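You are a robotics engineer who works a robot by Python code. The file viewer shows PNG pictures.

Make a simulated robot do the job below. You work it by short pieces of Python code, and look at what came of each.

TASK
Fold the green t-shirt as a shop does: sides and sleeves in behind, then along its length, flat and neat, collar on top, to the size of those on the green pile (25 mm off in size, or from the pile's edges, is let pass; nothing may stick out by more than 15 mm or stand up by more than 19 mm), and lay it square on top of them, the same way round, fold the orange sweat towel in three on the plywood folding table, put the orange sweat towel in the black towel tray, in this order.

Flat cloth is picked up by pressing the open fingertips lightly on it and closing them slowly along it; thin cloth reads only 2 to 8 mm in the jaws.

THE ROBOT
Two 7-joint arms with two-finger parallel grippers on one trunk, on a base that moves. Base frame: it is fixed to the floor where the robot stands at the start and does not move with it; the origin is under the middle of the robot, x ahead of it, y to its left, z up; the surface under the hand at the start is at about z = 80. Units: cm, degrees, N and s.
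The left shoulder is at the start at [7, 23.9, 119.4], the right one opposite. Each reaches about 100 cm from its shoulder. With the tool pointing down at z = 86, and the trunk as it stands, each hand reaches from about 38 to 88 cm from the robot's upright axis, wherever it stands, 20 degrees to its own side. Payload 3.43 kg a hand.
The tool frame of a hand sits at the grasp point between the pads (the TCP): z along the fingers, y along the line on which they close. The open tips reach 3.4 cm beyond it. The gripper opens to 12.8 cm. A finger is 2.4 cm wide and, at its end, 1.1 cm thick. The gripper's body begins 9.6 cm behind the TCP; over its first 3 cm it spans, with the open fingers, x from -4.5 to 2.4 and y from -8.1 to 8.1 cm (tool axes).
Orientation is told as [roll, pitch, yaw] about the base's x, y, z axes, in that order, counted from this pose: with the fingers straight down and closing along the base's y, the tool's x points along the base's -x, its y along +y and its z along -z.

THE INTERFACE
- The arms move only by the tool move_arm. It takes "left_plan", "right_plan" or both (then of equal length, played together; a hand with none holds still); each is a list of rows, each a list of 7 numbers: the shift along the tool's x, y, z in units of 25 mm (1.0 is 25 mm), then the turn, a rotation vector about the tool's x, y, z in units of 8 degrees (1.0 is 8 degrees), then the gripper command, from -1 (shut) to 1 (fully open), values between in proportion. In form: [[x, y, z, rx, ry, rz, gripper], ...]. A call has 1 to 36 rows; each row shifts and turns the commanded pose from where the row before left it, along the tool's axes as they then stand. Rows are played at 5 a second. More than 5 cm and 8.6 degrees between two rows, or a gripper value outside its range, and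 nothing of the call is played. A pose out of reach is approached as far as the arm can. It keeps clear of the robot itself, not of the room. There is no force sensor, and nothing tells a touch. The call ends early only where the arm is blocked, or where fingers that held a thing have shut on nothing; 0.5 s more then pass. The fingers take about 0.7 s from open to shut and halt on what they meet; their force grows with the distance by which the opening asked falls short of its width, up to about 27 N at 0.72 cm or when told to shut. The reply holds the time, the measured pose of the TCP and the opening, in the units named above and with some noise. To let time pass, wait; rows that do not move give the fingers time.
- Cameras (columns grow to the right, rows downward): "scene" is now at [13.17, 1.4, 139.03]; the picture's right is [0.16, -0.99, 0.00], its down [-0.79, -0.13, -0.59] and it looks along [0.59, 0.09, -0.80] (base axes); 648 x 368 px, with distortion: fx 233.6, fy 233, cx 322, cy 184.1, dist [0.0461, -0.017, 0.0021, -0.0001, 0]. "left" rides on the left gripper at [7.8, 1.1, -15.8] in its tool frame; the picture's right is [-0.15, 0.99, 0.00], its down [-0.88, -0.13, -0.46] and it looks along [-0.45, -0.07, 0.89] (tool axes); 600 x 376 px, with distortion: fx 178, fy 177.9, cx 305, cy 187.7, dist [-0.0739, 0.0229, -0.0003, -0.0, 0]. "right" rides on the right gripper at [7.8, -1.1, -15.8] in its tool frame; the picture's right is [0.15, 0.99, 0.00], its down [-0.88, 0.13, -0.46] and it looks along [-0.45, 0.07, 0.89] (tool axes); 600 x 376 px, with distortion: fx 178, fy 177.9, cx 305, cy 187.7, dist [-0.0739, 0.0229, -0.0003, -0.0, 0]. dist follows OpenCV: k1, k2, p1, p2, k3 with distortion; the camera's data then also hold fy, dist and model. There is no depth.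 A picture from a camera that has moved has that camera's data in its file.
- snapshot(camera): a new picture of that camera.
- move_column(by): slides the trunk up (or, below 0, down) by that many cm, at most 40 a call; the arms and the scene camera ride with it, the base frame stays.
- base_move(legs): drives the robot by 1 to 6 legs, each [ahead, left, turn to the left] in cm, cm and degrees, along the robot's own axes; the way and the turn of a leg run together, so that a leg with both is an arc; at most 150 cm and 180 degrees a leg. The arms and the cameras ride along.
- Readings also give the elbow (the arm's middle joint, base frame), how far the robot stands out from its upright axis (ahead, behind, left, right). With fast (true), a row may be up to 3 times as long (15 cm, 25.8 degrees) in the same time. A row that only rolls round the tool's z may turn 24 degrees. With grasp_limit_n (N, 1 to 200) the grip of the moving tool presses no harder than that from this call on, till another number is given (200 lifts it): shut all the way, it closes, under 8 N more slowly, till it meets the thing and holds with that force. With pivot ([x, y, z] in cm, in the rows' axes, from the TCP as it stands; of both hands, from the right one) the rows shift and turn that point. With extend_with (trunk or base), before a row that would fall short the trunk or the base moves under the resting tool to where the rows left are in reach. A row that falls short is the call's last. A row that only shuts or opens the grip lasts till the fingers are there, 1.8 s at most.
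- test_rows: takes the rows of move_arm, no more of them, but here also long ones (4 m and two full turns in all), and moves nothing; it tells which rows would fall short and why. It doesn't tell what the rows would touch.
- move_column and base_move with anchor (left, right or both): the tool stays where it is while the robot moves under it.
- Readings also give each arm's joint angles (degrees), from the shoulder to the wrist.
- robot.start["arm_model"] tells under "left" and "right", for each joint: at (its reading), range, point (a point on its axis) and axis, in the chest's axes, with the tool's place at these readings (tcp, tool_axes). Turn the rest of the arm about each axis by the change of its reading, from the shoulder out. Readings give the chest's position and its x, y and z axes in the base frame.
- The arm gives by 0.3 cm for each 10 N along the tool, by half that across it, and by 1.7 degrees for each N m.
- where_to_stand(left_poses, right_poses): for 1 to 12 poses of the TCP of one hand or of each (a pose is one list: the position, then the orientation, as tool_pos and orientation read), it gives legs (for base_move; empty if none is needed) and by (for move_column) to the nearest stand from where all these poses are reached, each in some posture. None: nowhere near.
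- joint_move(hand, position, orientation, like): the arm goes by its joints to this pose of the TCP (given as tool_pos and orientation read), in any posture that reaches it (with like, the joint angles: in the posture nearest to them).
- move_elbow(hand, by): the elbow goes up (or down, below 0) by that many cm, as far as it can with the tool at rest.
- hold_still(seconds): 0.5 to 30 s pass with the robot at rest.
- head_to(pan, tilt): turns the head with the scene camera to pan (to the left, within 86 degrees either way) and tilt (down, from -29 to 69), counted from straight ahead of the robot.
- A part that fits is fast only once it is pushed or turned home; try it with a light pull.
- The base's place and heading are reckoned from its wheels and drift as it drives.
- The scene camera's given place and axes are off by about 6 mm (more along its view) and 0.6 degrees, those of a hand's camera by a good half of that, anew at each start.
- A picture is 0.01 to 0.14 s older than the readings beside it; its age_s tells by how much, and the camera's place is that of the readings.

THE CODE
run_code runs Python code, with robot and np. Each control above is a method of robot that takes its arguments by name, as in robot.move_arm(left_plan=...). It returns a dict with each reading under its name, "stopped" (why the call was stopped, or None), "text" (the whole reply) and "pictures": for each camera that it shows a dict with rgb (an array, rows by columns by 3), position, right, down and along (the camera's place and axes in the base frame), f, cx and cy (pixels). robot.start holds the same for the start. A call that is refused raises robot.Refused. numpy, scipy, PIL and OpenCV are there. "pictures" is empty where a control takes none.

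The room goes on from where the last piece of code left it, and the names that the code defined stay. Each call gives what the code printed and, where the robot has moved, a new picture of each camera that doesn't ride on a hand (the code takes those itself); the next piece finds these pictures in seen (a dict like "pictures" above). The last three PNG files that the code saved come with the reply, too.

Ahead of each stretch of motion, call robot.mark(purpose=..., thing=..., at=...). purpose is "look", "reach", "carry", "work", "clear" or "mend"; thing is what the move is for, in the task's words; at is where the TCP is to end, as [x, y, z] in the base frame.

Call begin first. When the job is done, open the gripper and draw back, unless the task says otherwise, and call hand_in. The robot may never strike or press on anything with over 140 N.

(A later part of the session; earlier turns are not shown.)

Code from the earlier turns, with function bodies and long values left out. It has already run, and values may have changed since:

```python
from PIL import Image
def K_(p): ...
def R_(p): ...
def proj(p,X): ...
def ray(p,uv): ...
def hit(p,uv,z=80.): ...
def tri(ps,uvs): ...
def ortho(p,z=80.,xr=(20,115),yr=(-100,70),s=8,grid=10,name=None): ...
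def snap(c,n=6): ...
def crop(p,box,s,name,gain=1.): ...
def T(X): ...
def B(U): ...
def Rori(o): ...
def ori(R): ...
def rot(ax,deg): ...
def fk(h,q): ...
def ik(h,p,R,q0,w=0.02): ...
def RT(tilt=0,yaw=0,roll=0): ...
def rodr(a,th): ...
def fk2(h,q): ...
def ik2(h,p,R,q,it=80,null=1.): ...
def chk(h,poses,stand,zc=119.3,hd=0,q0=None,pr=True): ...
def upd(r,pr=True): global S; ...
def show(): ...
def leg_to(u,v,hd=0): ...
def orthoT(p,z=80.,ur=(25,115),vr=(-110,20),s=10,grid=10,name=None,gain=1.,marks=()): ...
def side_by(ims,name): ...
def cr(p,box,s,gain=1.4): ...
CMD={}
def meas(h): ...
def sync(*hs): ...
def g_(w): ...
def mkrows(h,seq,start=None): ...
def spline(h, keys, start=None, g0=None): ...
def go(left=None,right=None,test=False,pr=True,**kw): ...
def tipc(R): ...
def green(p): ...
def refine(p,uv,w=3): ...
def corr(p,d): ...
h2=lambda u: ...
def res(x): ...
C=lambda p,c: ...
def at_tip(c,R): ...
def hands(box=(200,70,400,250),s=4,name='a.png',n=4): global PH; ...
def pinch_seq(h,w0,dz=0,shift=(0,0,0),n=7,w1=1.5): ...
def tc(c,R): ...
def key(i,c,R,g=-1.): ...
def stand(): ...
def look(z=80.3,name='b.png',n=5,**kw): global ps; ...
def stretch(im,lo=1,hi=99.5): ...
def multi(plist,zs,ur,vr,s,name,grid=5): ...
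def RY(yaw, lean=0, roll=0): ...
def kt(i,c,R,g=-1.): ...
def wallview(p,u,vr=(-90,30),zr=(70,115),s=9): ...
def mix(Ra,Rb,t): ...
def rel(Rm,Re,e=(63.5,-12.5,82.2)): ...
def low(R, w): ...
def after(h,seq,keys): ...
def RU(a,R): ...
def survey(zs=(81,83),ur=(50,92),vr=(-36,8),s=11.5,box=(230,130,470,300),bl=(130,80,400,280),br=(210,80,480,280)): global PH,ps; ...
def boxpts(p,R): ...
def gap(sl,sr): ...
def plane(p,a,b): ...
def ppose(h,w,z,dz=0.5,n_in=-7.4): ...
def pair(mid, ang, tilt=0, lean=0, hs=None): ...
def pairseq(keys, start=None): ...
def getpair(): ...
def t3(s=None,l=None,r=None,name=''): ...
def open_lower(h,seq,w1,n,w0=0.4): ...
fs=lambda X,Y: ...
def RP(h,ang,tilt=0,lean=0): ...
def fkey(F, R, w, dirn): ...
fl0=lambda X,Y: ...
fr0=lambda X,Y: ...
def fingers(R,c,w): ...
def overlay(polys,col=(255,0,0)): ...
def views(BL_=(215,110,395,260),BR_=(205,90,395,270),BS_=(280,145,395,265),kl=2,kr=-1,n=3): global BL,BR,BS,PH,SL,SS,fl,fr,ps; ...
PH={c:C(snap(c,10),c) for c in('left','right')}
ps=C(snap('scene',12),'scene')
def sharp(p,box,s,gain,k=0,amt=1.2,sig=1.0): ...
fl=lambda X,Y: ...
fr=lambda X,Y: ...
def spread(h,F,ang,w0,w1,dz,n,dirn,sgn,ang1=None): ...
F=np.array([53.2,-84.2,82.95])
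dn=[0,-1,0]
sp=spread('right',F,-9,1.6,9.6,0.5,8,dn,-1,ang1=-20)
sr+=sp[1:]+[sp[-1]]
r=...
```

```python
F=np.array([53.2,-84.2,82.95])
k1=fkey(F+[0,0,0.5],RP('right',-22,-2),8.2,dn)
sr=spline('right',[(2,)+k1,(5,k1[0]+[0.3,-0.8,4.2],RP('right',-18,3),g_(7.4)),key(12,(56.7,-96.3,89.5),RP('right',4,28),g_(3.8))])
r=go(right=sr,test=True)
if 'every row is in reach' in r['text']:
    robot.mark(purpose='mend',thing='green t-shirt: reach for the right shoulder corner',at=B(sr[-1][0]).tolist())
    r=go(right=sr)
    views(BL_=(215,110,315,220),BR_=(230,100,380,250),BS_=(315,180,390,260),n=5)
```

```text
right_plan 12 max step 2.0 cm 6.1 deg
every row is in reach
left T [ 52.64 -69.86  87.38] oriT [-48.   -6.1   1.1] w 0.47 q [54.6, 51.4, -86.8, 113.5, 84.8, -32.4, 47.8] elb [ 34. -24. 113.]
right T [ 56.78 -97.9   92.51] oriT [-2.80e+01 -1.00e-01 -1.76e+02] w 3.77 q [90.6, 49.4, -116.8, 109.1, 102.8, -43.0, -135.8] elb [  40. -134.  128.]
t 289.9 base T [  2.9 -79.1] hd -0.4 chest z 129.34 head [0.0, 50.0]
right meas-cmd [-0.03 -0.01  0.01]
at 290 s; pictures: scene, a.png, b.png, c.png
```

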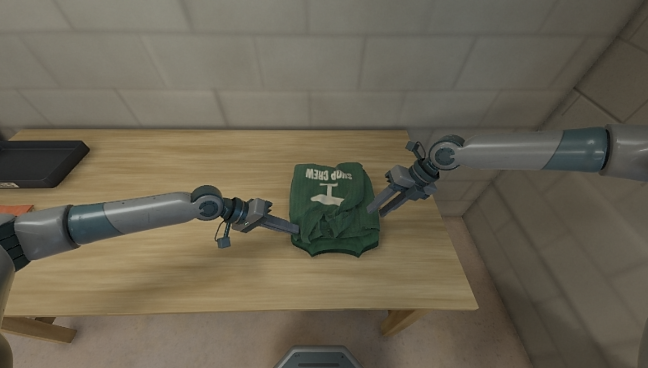

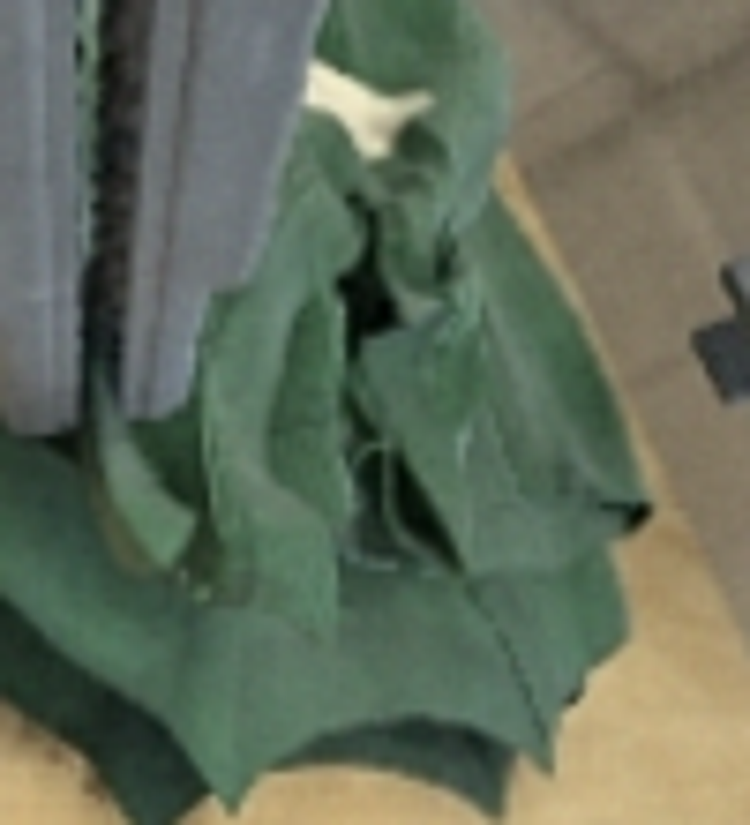

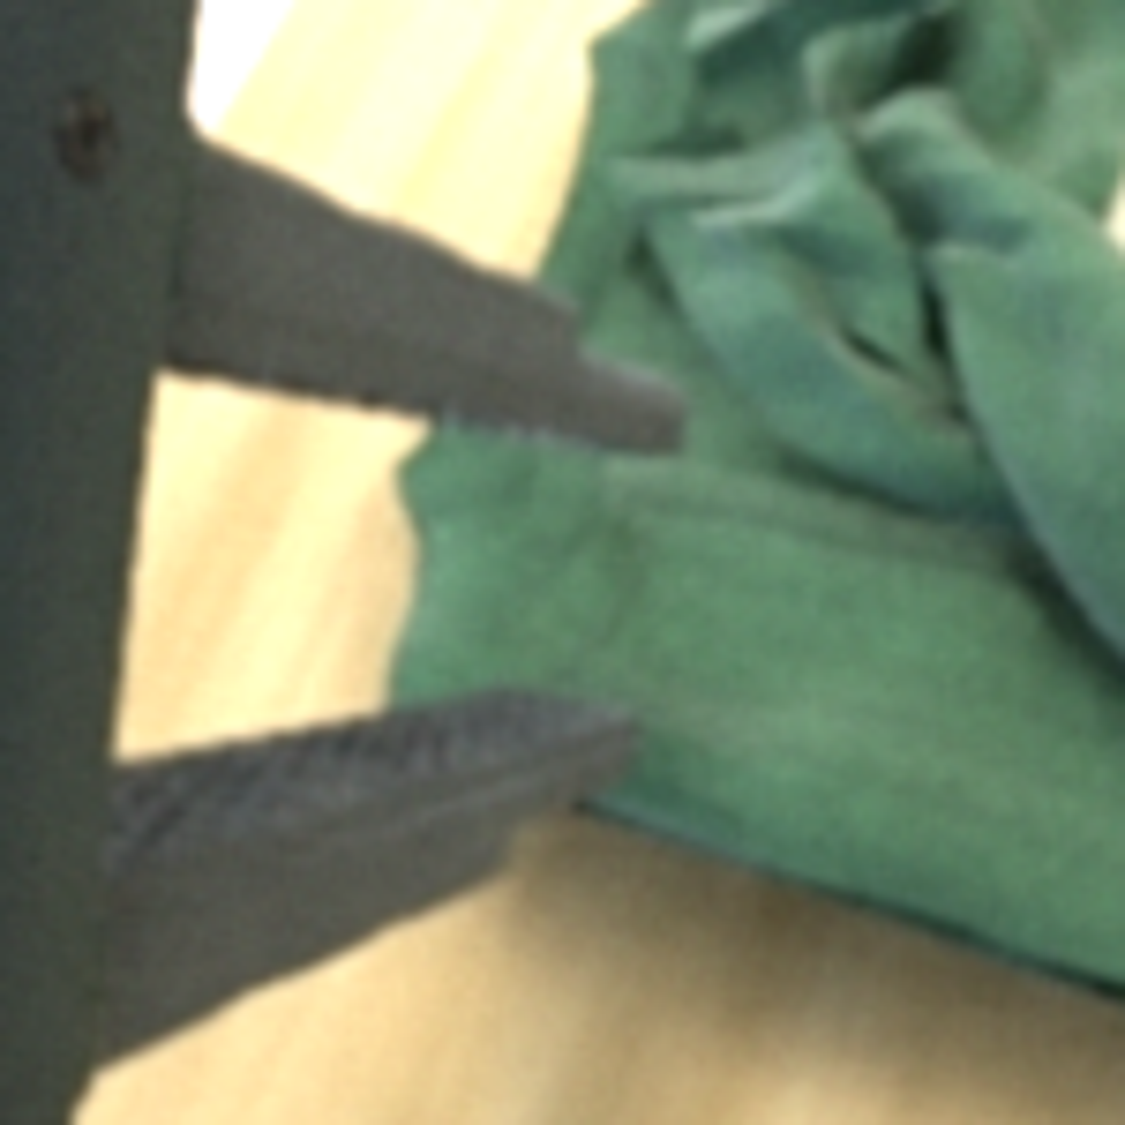

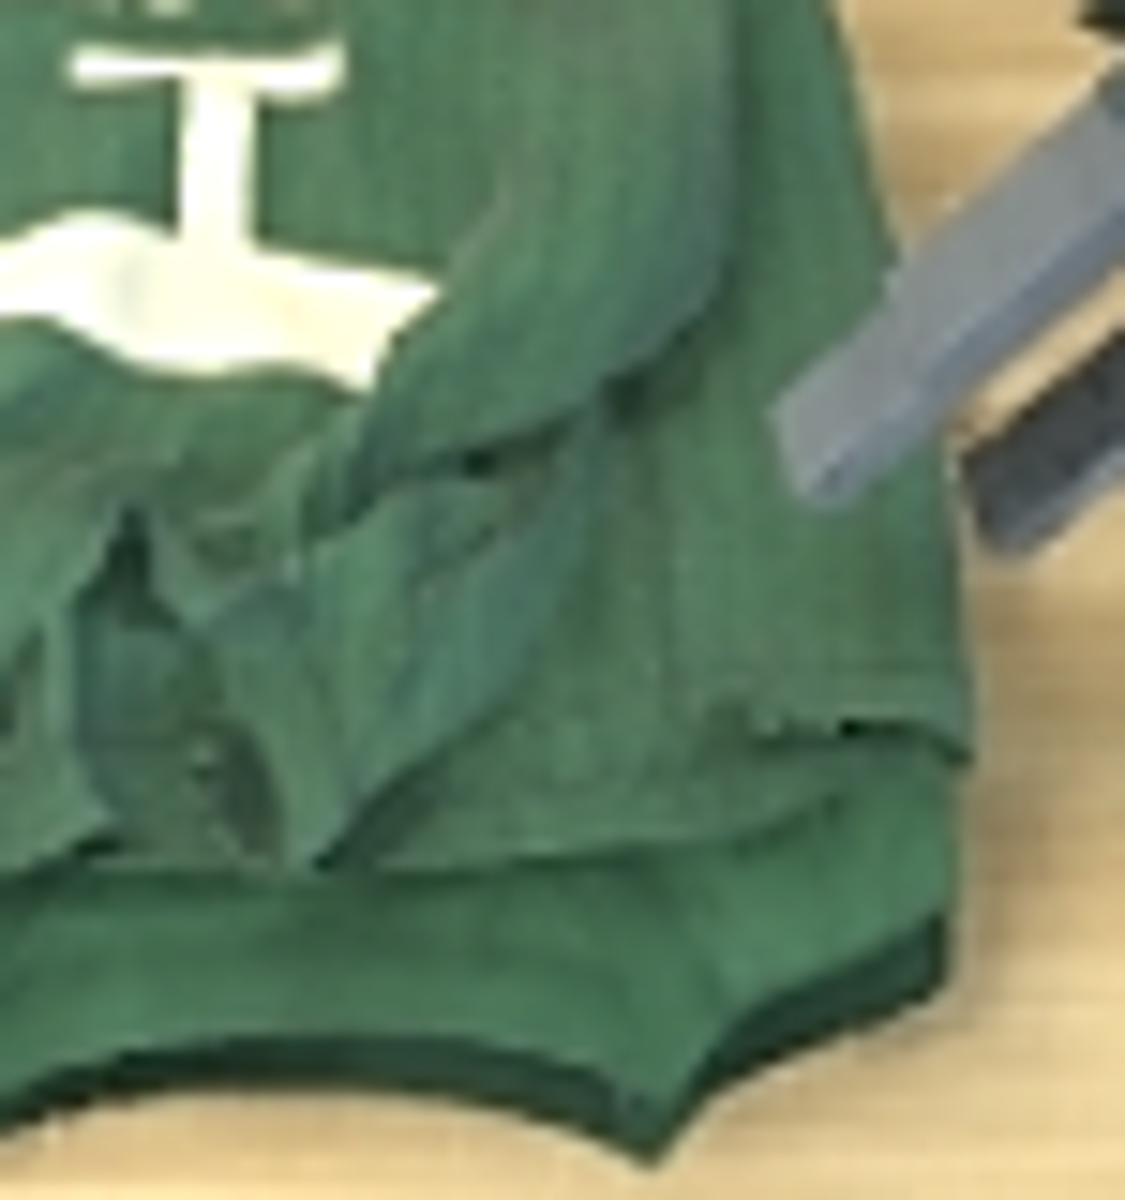

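```python
t3((300,870),None,(615,165),'R collar pt')
t3((300,870),(460,572),(615,165),'R collar pt')
t3((205,630),(365,345),None,'front band ridge')
t3((530,665),None,(790,450),'lobe out')
t3((610,410),None,(1020,530),'lobe far')
t3((440,570),None,(850,340),'groove')
t3((515,495),None,(930,390),'groove far')
t3((340,520),(445,280),(930,255),'ridge end')
t3((435,293),(432,100),None,'print R')
Image.fromarray(sharp(ps,(280,150,390,262),10,2.4,0,0.8)).save('c.png')
Image.fromarray(sharp(PH['right'],(150,40,400,260),5,2.0,-1,1.4,1.3)).save('b.png')
```

```text
R collar pt [ 50.8 -84.1  84.6] [[-0.5, -0.4], [0.7, 0.8]]
R collar pt [ 50.7 -84.1  84.6] [[-0.4, -0.2], [0.6, 1.0], [0.6, 1.5]]
front band ridge [ 55.5 -82.4  85.3] [[0.1, 0.7], [-0.0, 1.4]]
lobe out [ 56.6 -89.5  82.6] [[-0.1, -0.1], [0.1, 0.2]]
lobe far [ 61.8 -91.5  84.8] [[-0.0, -0.0], [0.0, 0.1]]
groove [ 57.7 -87.6  84.4] [[0.4, 0.4], [-0.8, -0.9]]
groove far [ 59.5 -89.1  84.9] [[-0.2, -0.3], [0.5, 0.6]]
ridge end [ 58.3 -86.   85.7] [[2.0, 0.1], [4.0, 2.4], [-3.1, 3.6]]
print R [ 63.1 -87.5  87.3] [[0.1, 0.2], [0.0, 0.4]]
at 290 s; pictures: c.png, b.png
```

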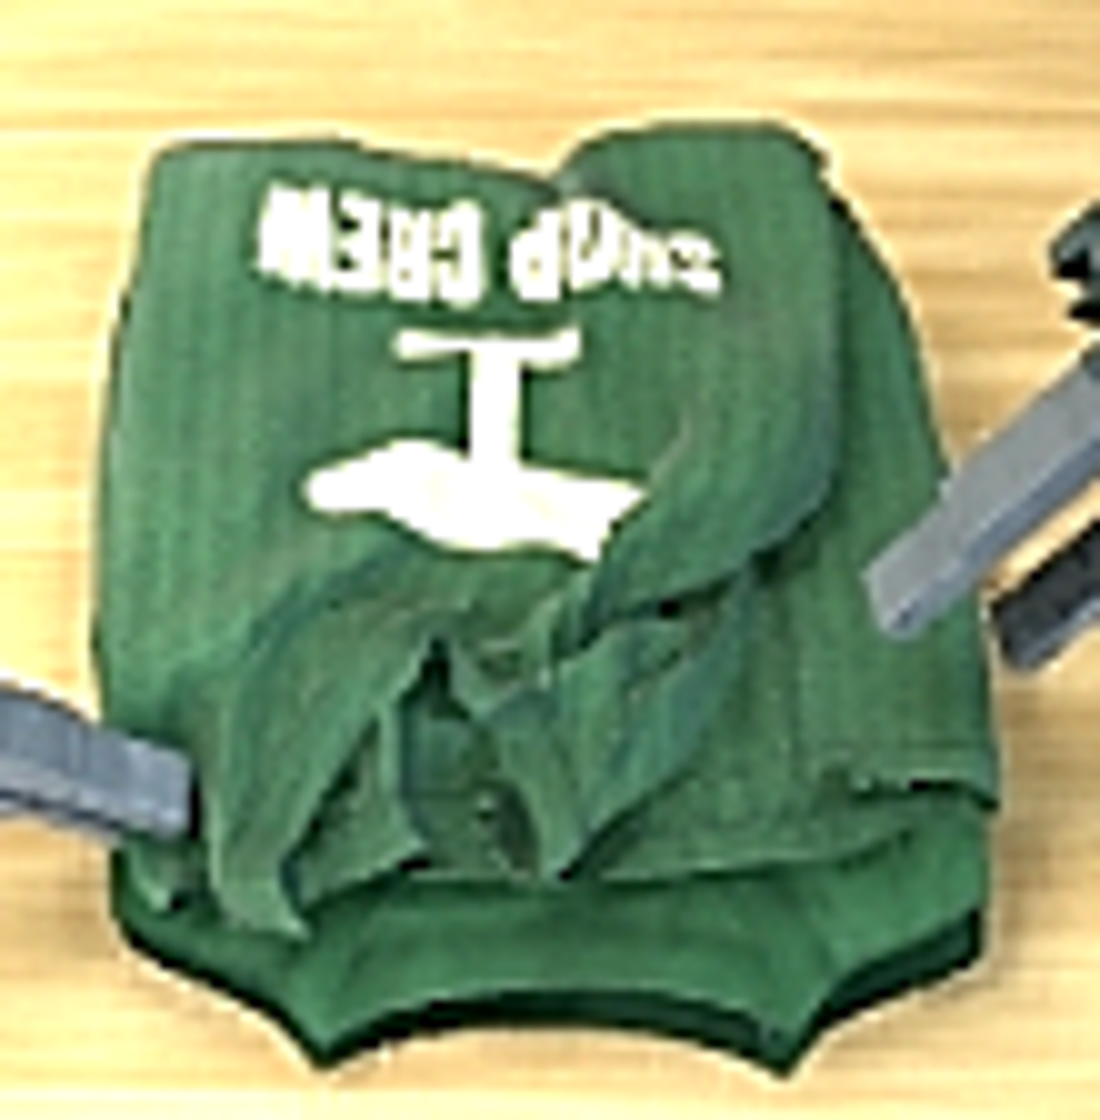

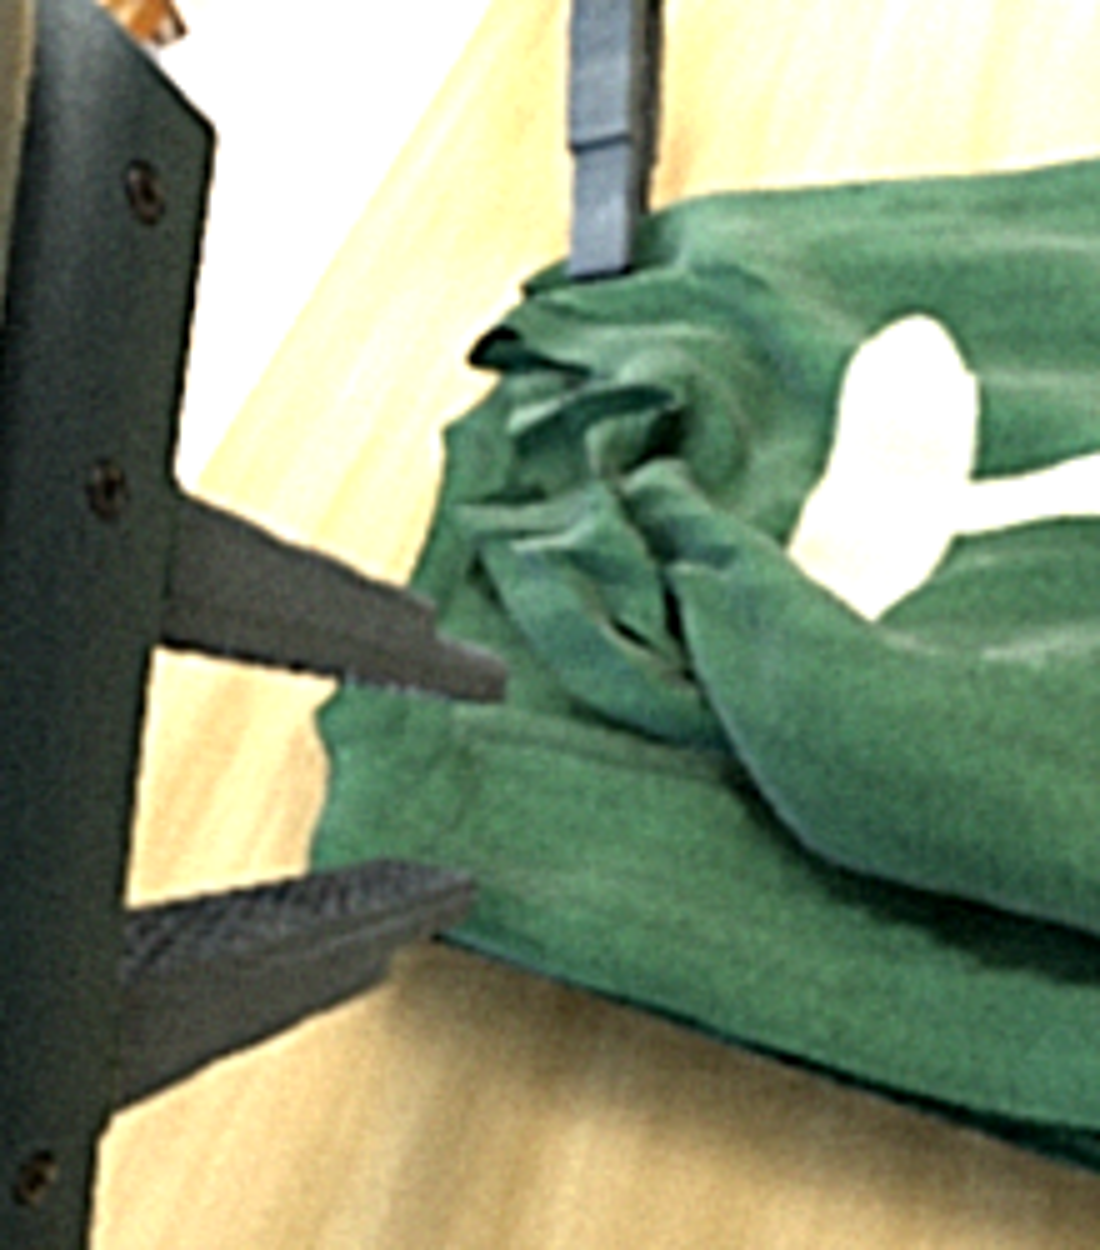

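```python
RR=RP('right',-30,15); cR=np.array((55.6,-87.4,83.85))
sr=spline('right',[key(6,cR+[-0.4,-1.2,4.2],RP('right',-27,17),g_(4.2)),key(10,cR,RR,g_(4.2))])
p,R,_=sr[-1]; sr+=[(p,R,g_(w)) for w in np.linspace(4.2,1.4,6)[1:]]+[(p,R,-1.)]*2
sr2=after('right',sr,[key(4,(54.8,-88.8,85.6),RP('right',-35,23),-1),key(12,(51.8,-94.6,85.6),RP('right',-56,40),-1)])
print(min(gap([CMD['left']]*len(sr),sr))); r=go(right=sr+sr2,test=True)
if 'every row is in reach' in r['text']:
    robot.mark(purpose='mend',thing='green t-shirt: draw the right shoulder corner out',at=B(sr2[-1][0]).tolist())
    r=go(right=sr+sr2)
    views(BL_=(200,100,360,240),BR_=(150,60,380,270),BS_=(280,150,395,262),n=3)
```

```text
13.3
right_plan 29 max step 1.9 cm 7.1 deg
every row is in reach
left T [ 52.63 -69.92  87.38] oriT [-48.1  -6.1   1. ] w 0.47 q [54.7, 51.3, -86.8, 113.4, 84.9, -32.5, 47.7] elb [ 34. -24. 112.]
right T [ 49.95 -95.78  88.2 ] oriT [-40.1  -0.3 124.2] w 0.45 q [63.7, 54.7, -107.0, 136.1, 11.9, -56.6, -19.5] elb [  34. -137.  116.]
t 302.4 base T [  2.9 -79.1] hd -0.4 chest z 129.32 head [0.0, 50.0]
right meas-cmd [-0.04  0.04 -0.  ]
at 307 s; pictures: scene, a.png, b.png, c.png
```

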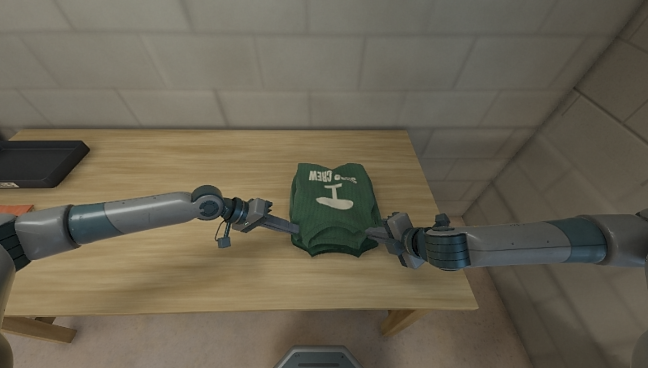

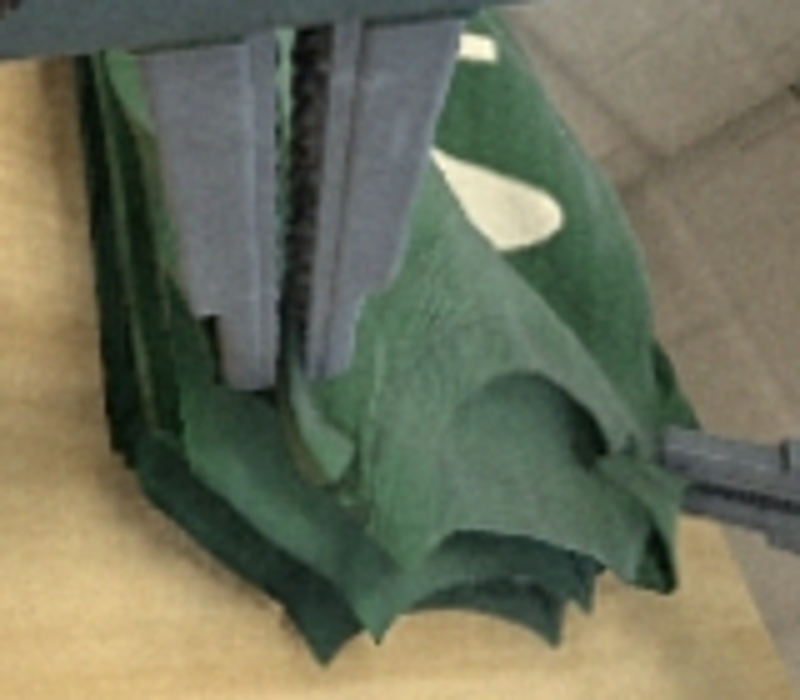

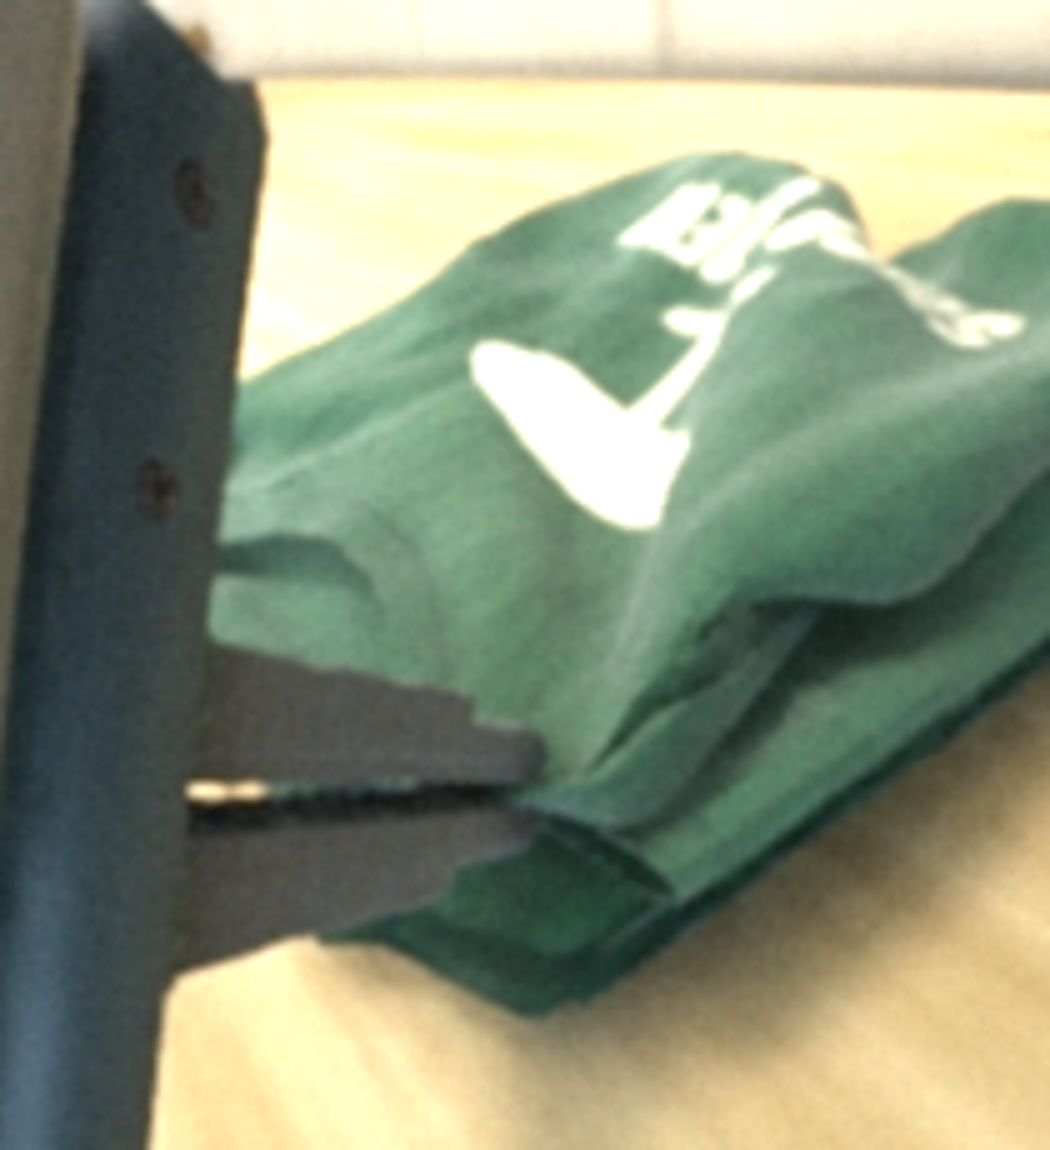

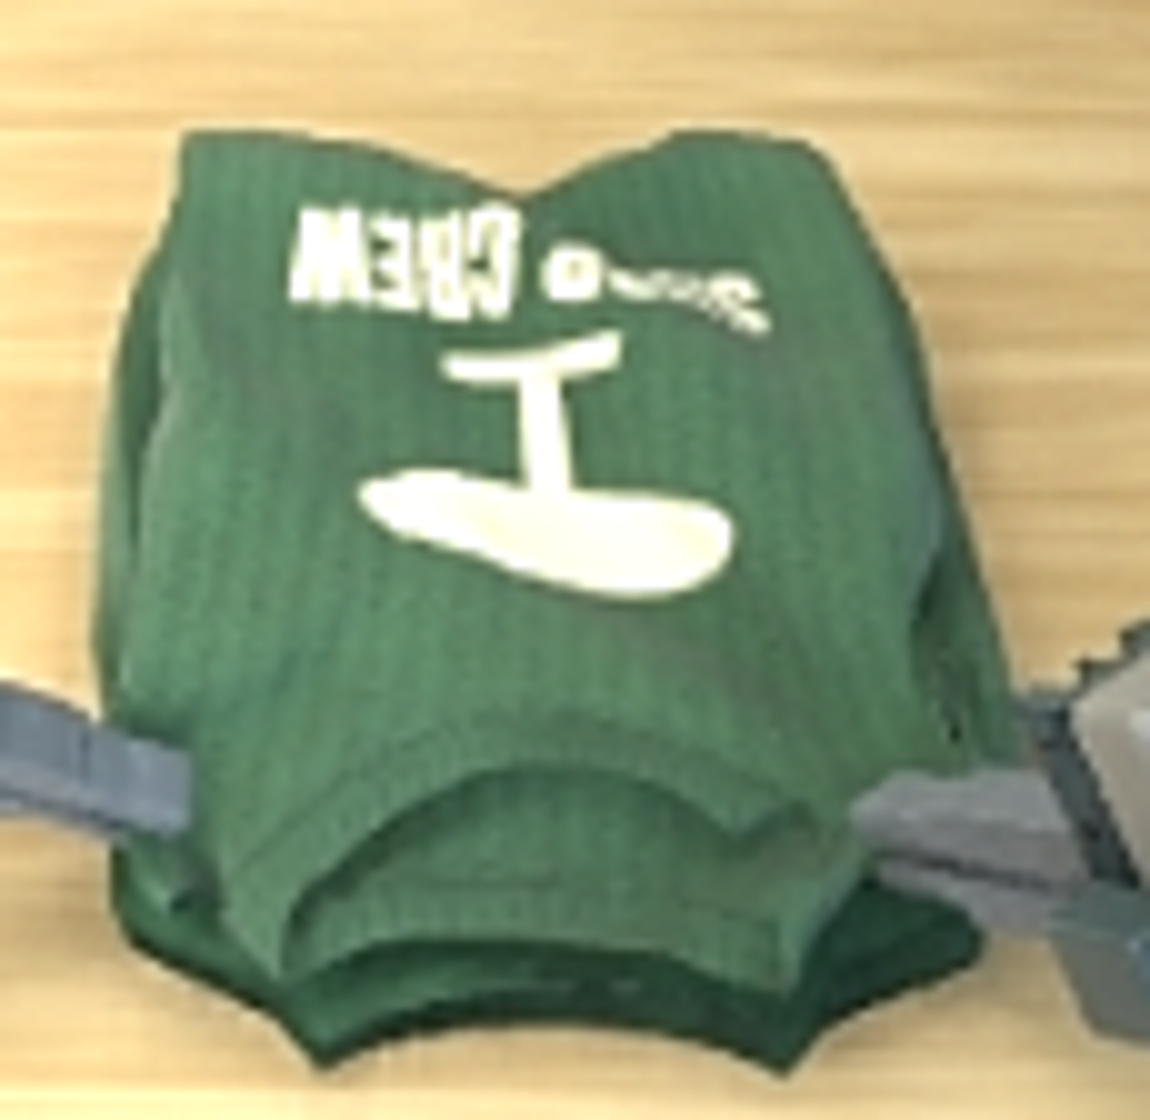

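```python
t3((360,493),None,(475,350),'print L')
t3((733,535),(563,215),(655,500),'print R')
t3((768,328),None,(975,345),'S')
t3((293,300),None,(620,240),'W')
t3((620,355),(495,58),None,'T right')
t3((445,365),None,(668,320),'T left')
t3((785,990),(672,592),None,'R collar pt')
t3((280,975),(405,570),None,'L collar pt')
t3((560,765),(530,375),(370,580),'front neck')
t3((560,940),(470,532),None,'back neck')
t3((525,195),None,(875,258),'V')
t3((700,130),None,(1010,200),'R fold top')
t3((945,530),None,(940,580),'R ridge')
t3((915,650),None,(760,605),'R ridge in')
t3((165,912),(320,485),None,'L sh')
side_by([orthoT(ps,z=85.5,ur=(40,92),vr=(-106,-62),s=15,grid=5,gain=1.6),orthoT(ps,z=82.1,ur=(40,92),vr=(-106,-62),s=15,grid=5,gain=1.6)],'a.png')
Image.fromarray(np.rot90(cr(PH['right'],(130,0,400,290),4,1.6),-1)).save('b.png')
```

```text
print L [ 63.  -78.2  87.1] [[-0.1, 0.6], [-1.0, -0.7]]
print R [ 61.1 -90.4  87.2] [[-0.2, 1.2], [0.7, -2.1], [-5.8, -3.1]]
S [ 70.5 -92.5  87.1] [[-0.1, 0.2], [-0.4, -0.5]]
W [ 71.9 -75.8  87. ] [[-0.0, 0.0], [0.0, 0.0]]
T right [ 67.8 -87.1  88.7] [[0.2, 0.4], [0.0, 0.7]]
T left [ 69.6 -81.1  85.9] [[-0.2, 0.5], [-0.8, -0.7]]
R collar pt [ 46.7 -90.8  85.3] [[-0.0, 0.0], [-0.0, 0.0]]
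L collar pt [ 47.6 -76.1  84.3] [[-0.0, -0.0], [0.0, -0.1]]
front neck [ 53.9 -84.8  85.5] [[0.5, 0.3], [0.9, -0.3], [-1.5, 0.2]]
back neck [ 49.9 -84.6  81.8] [[-0.0, 0.2], [-0.0, 0.3]]
V [ 77.6 -84.   85.8] [[-0.6, 1.4], [-2.7, -2.6]]
R fold top [ 76.9 -89.8  89.2] [[-1.7, 3.0], [-7.3, -7.9]]
R ridge [ 62.4 -97.7  86.4] [[-0.0, 0.0], [-0.0, -0.1]]
R ridge in [ 57.9 -96.   87.1] [[0.2, -1.8], [4.0, 3.7]]
L sh [ 49.2 -72.6  85. ] [[-0.0, 0.1], [-0.0, 0.4]]
at 307 s; pictures: a.png, b.png
```

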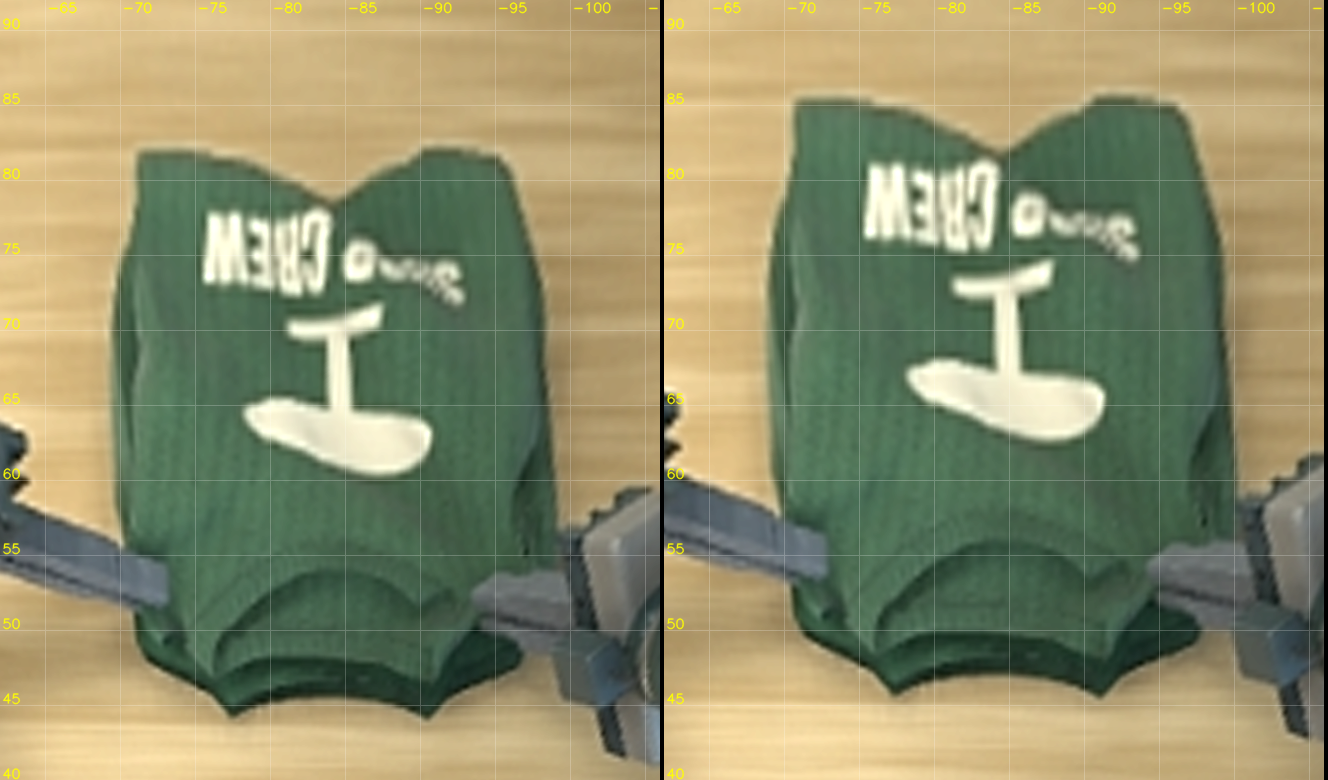

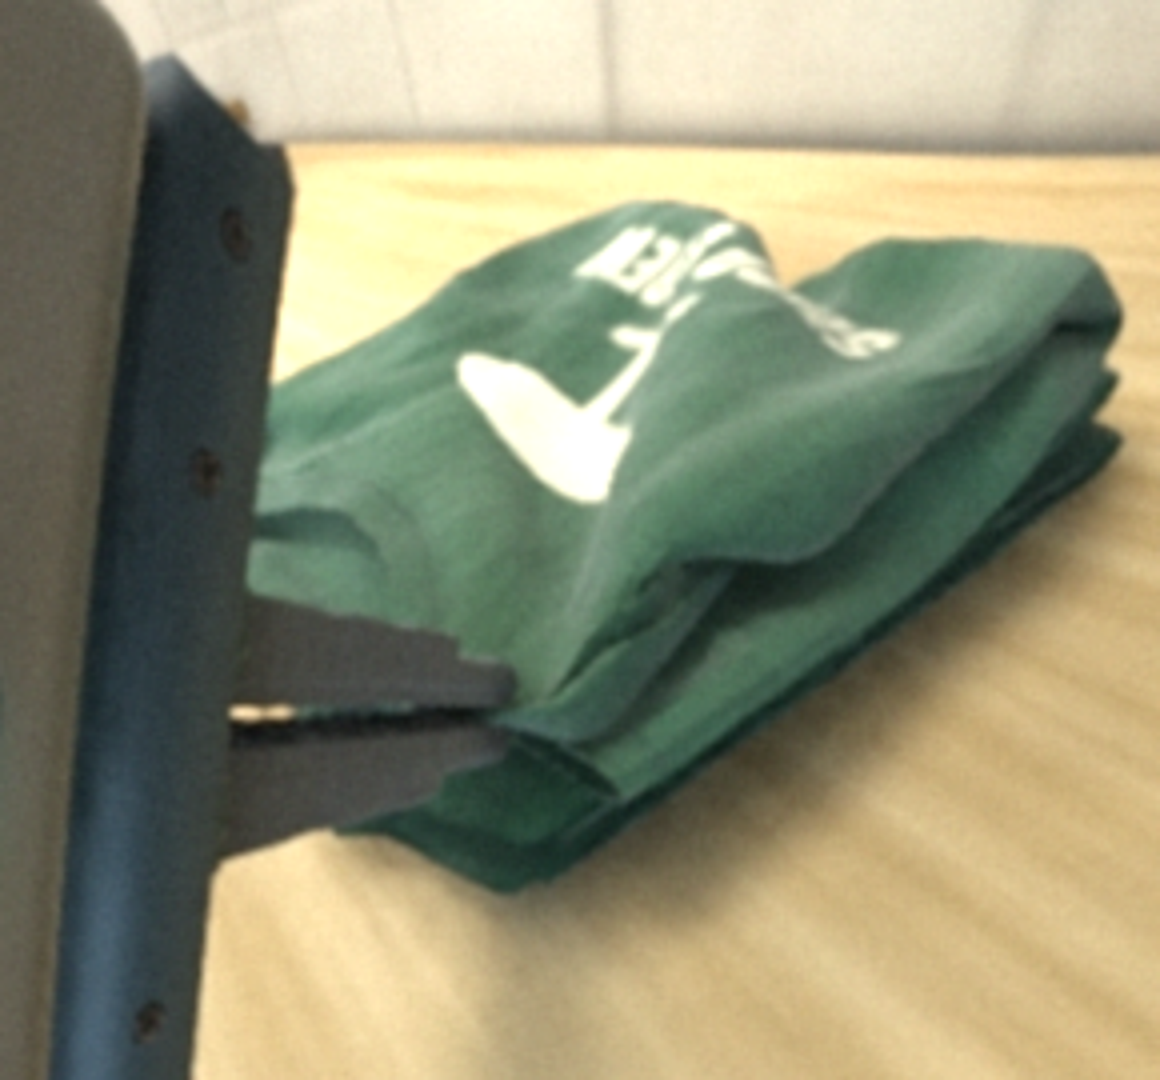

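```python
Rr=RP('right',-54,42)
sr=spline('right',[key(4,(52.3,-95.3,84.4),Rr,-1)])
sr+=open_lower('right',sr,3.6,5)
p,R,g=sr[-1]; c=p+3.4*R[:,2]
sr+=after('right',sr,[key(4,c+[-2.2,-2.6,0.5],RP('right',-50,34),g),key(8,c+[-1.0,-3.6,3.8],RP('right',-38,26),g),key(13,(55.0,-98.6,90.5),RP('right',-20,20),g_(3.0))])
r=go(right=sr,test=True)
if 'every row is in reach' in r['text']:
    robot.mark(purpose='mend',thing='green t-shirt: set the right shoulder down',at=B(sr[-1][0]).tolist())
    r=go(right=sr)
    views(BL_=(200,100,360,240),BR_=(170,60,400,270),BS_=(280,150,395,262),n=4)
```

```text
right_plan 22 max step 1.2 cm 4.7 deg
every row is in reach
left T [ 52.64 -69.87  87.37] oriT [-48.   -6.1   1.1] w 0.47 q [54.5, 51.3, -86.8, 113.4, 84.8, -32.4, 47.7] elb [ 34. -24. 113.]
right T [ 54.55 -99.68  93.65] oriT [-20.   0. 160.] w 2.95 q [98.2, 50.1, -124.8, 121.4, 77.6, -43.1, -87.1] elb [  39. -134.  132.]
t 315.6 base T [  2.9 -79.1] hd -0.4 chest z 129.46 head [0.0, 50.0]
right meas-cmd [-0.05  0.01 -0.04]
at 316 s; pictures: scene, a.png, b.png, c.png
```

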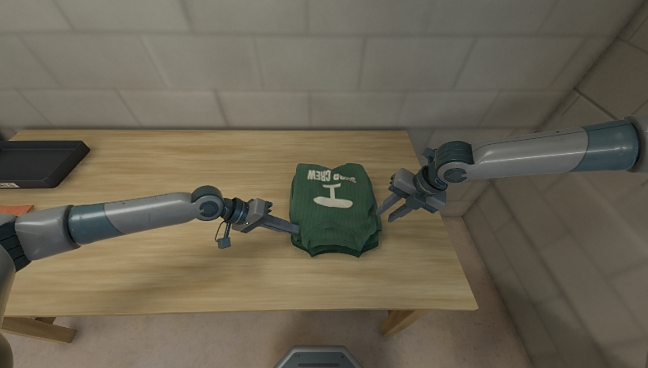

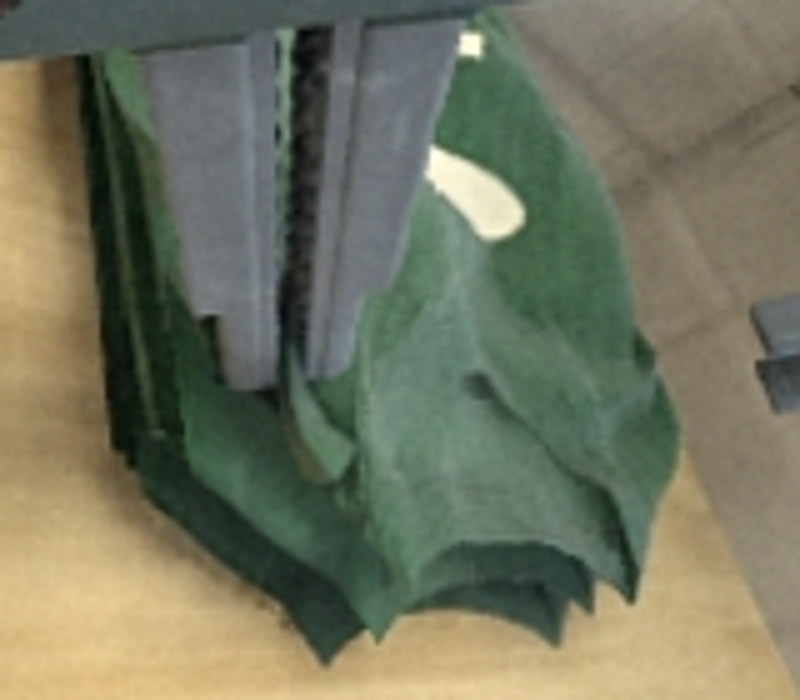

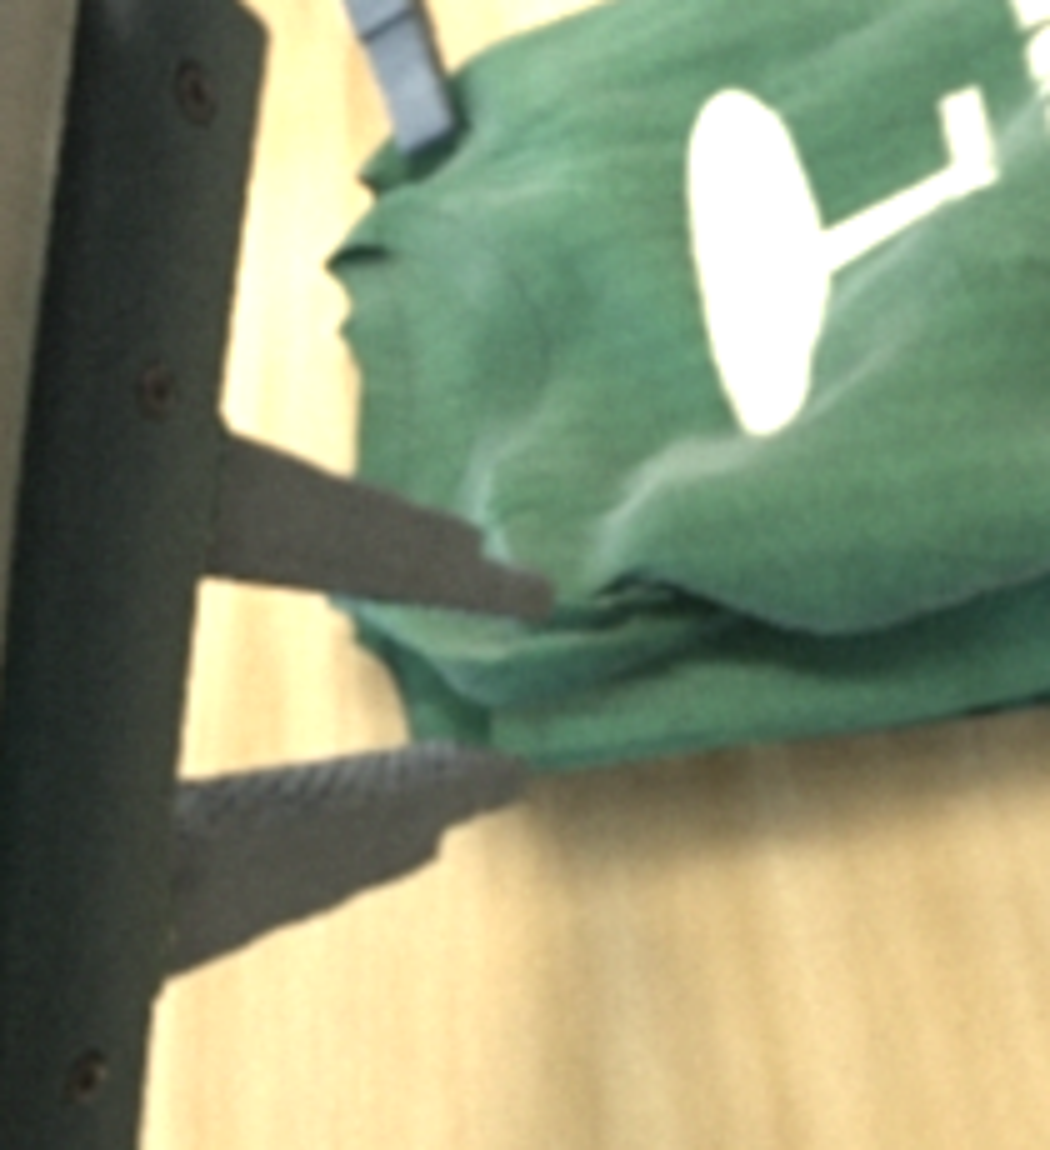

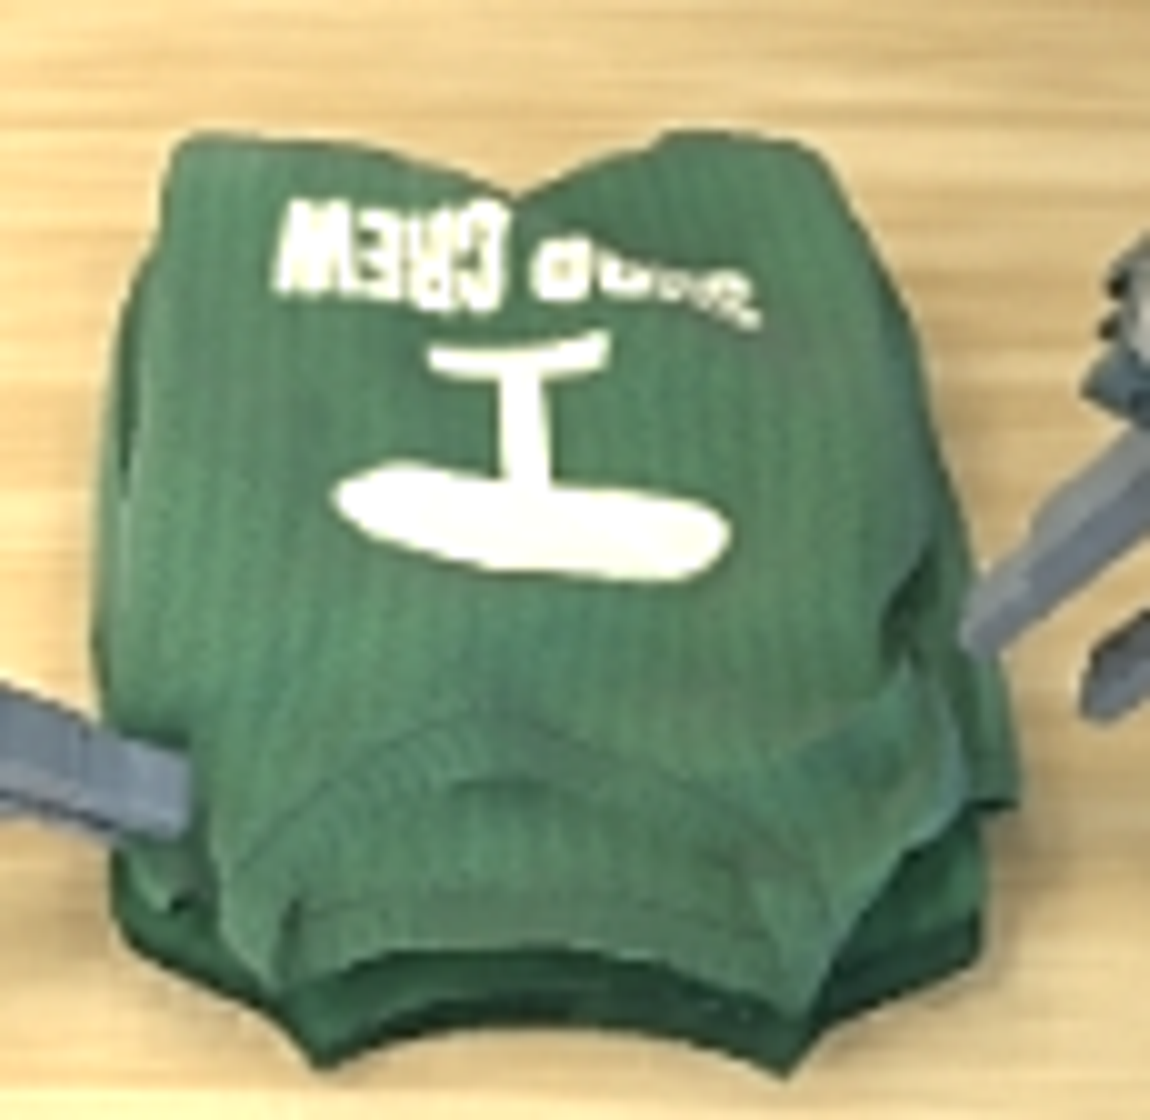

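```python
F=np.array([64.6,-93.2,83.3]); dn=[-1,0,0]
sp=spread('right',F,-77,1.6,12.2,0.3,9,dn,-1)
sr=spline('right',[key(5,(60,-95.5,92.0),RP('right',-52,6),g_(2.0)),(10,sp[0][0]+[0,0,5.5],RP('right',-76,-5),sp[0][2]),(15,)+sp[0]])
sr+=sp[1:]+[sp[-1]]
sl=spline('left',[key(3,(53.2,-72.0,84.7),RY(1,6,-48),-1)])
sl+=open_lower('left',sl,3.4,5)
p,R,g=sl[-1]; c=p+3.4*R[:,2]
sl+=after('left',sl,[key(4,c+[0,3.4,0.4],RY(0,6,-42),g),key(9,c+[2.5,4.0,5.0],RY(-12,8,-25),g),key(len(sr)-len(sl),(60,-68.5,93),RY(-45,10,-8),g_(3))])
print(min(gap(sl,sr)),len(sr)); r=go(left=sl,right=sr,test=True)
if 'every row is in reach' in r['text']:
    robot.mark(purpose='work',thing='green t-shirt: smooth the right shoulder',at=B(sr[-1][0]).tolist())
    r=go(left=sl,right=sr)
    views(BL_=(170,40,470,270),BR_=(130,40,450,270),BS_=(280,150,395,262),n=2,kl=1)
```

```text
16.2 25
left_plan 25 max step 1.5 cm 5.5 deg
right_plan 25 max step 1.6 cm 8.4 deg
every row is in reach
left T [ 59.88 -67.75  96.27] oriT [ -8.2 -10.  -44.8] w 3.05 q [79.4, 38.0, -91.6, 108.9, 82.1, -72.4, 25.7] elb [ 45. -32. 123.]
right T [ 58.86 -94.48  86.93] oriT [  1.    0.2 103.1] w 12.25 q [92.1, 27.6, -124.3, 103.0, 84.4, -57.7, -27.1] elb [  49. -121.  129.]
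t 321.4 base T [  2.9 -79.1] hd -0.4 chest z 129.71 head [0.0, 50.0]
left meas-cmd [-0.04  0.01 -0.05]
right meas-cmd [0.13 0.07 0.09]
at 324 s; pictures: scene, a.png, b.png, c.png
```

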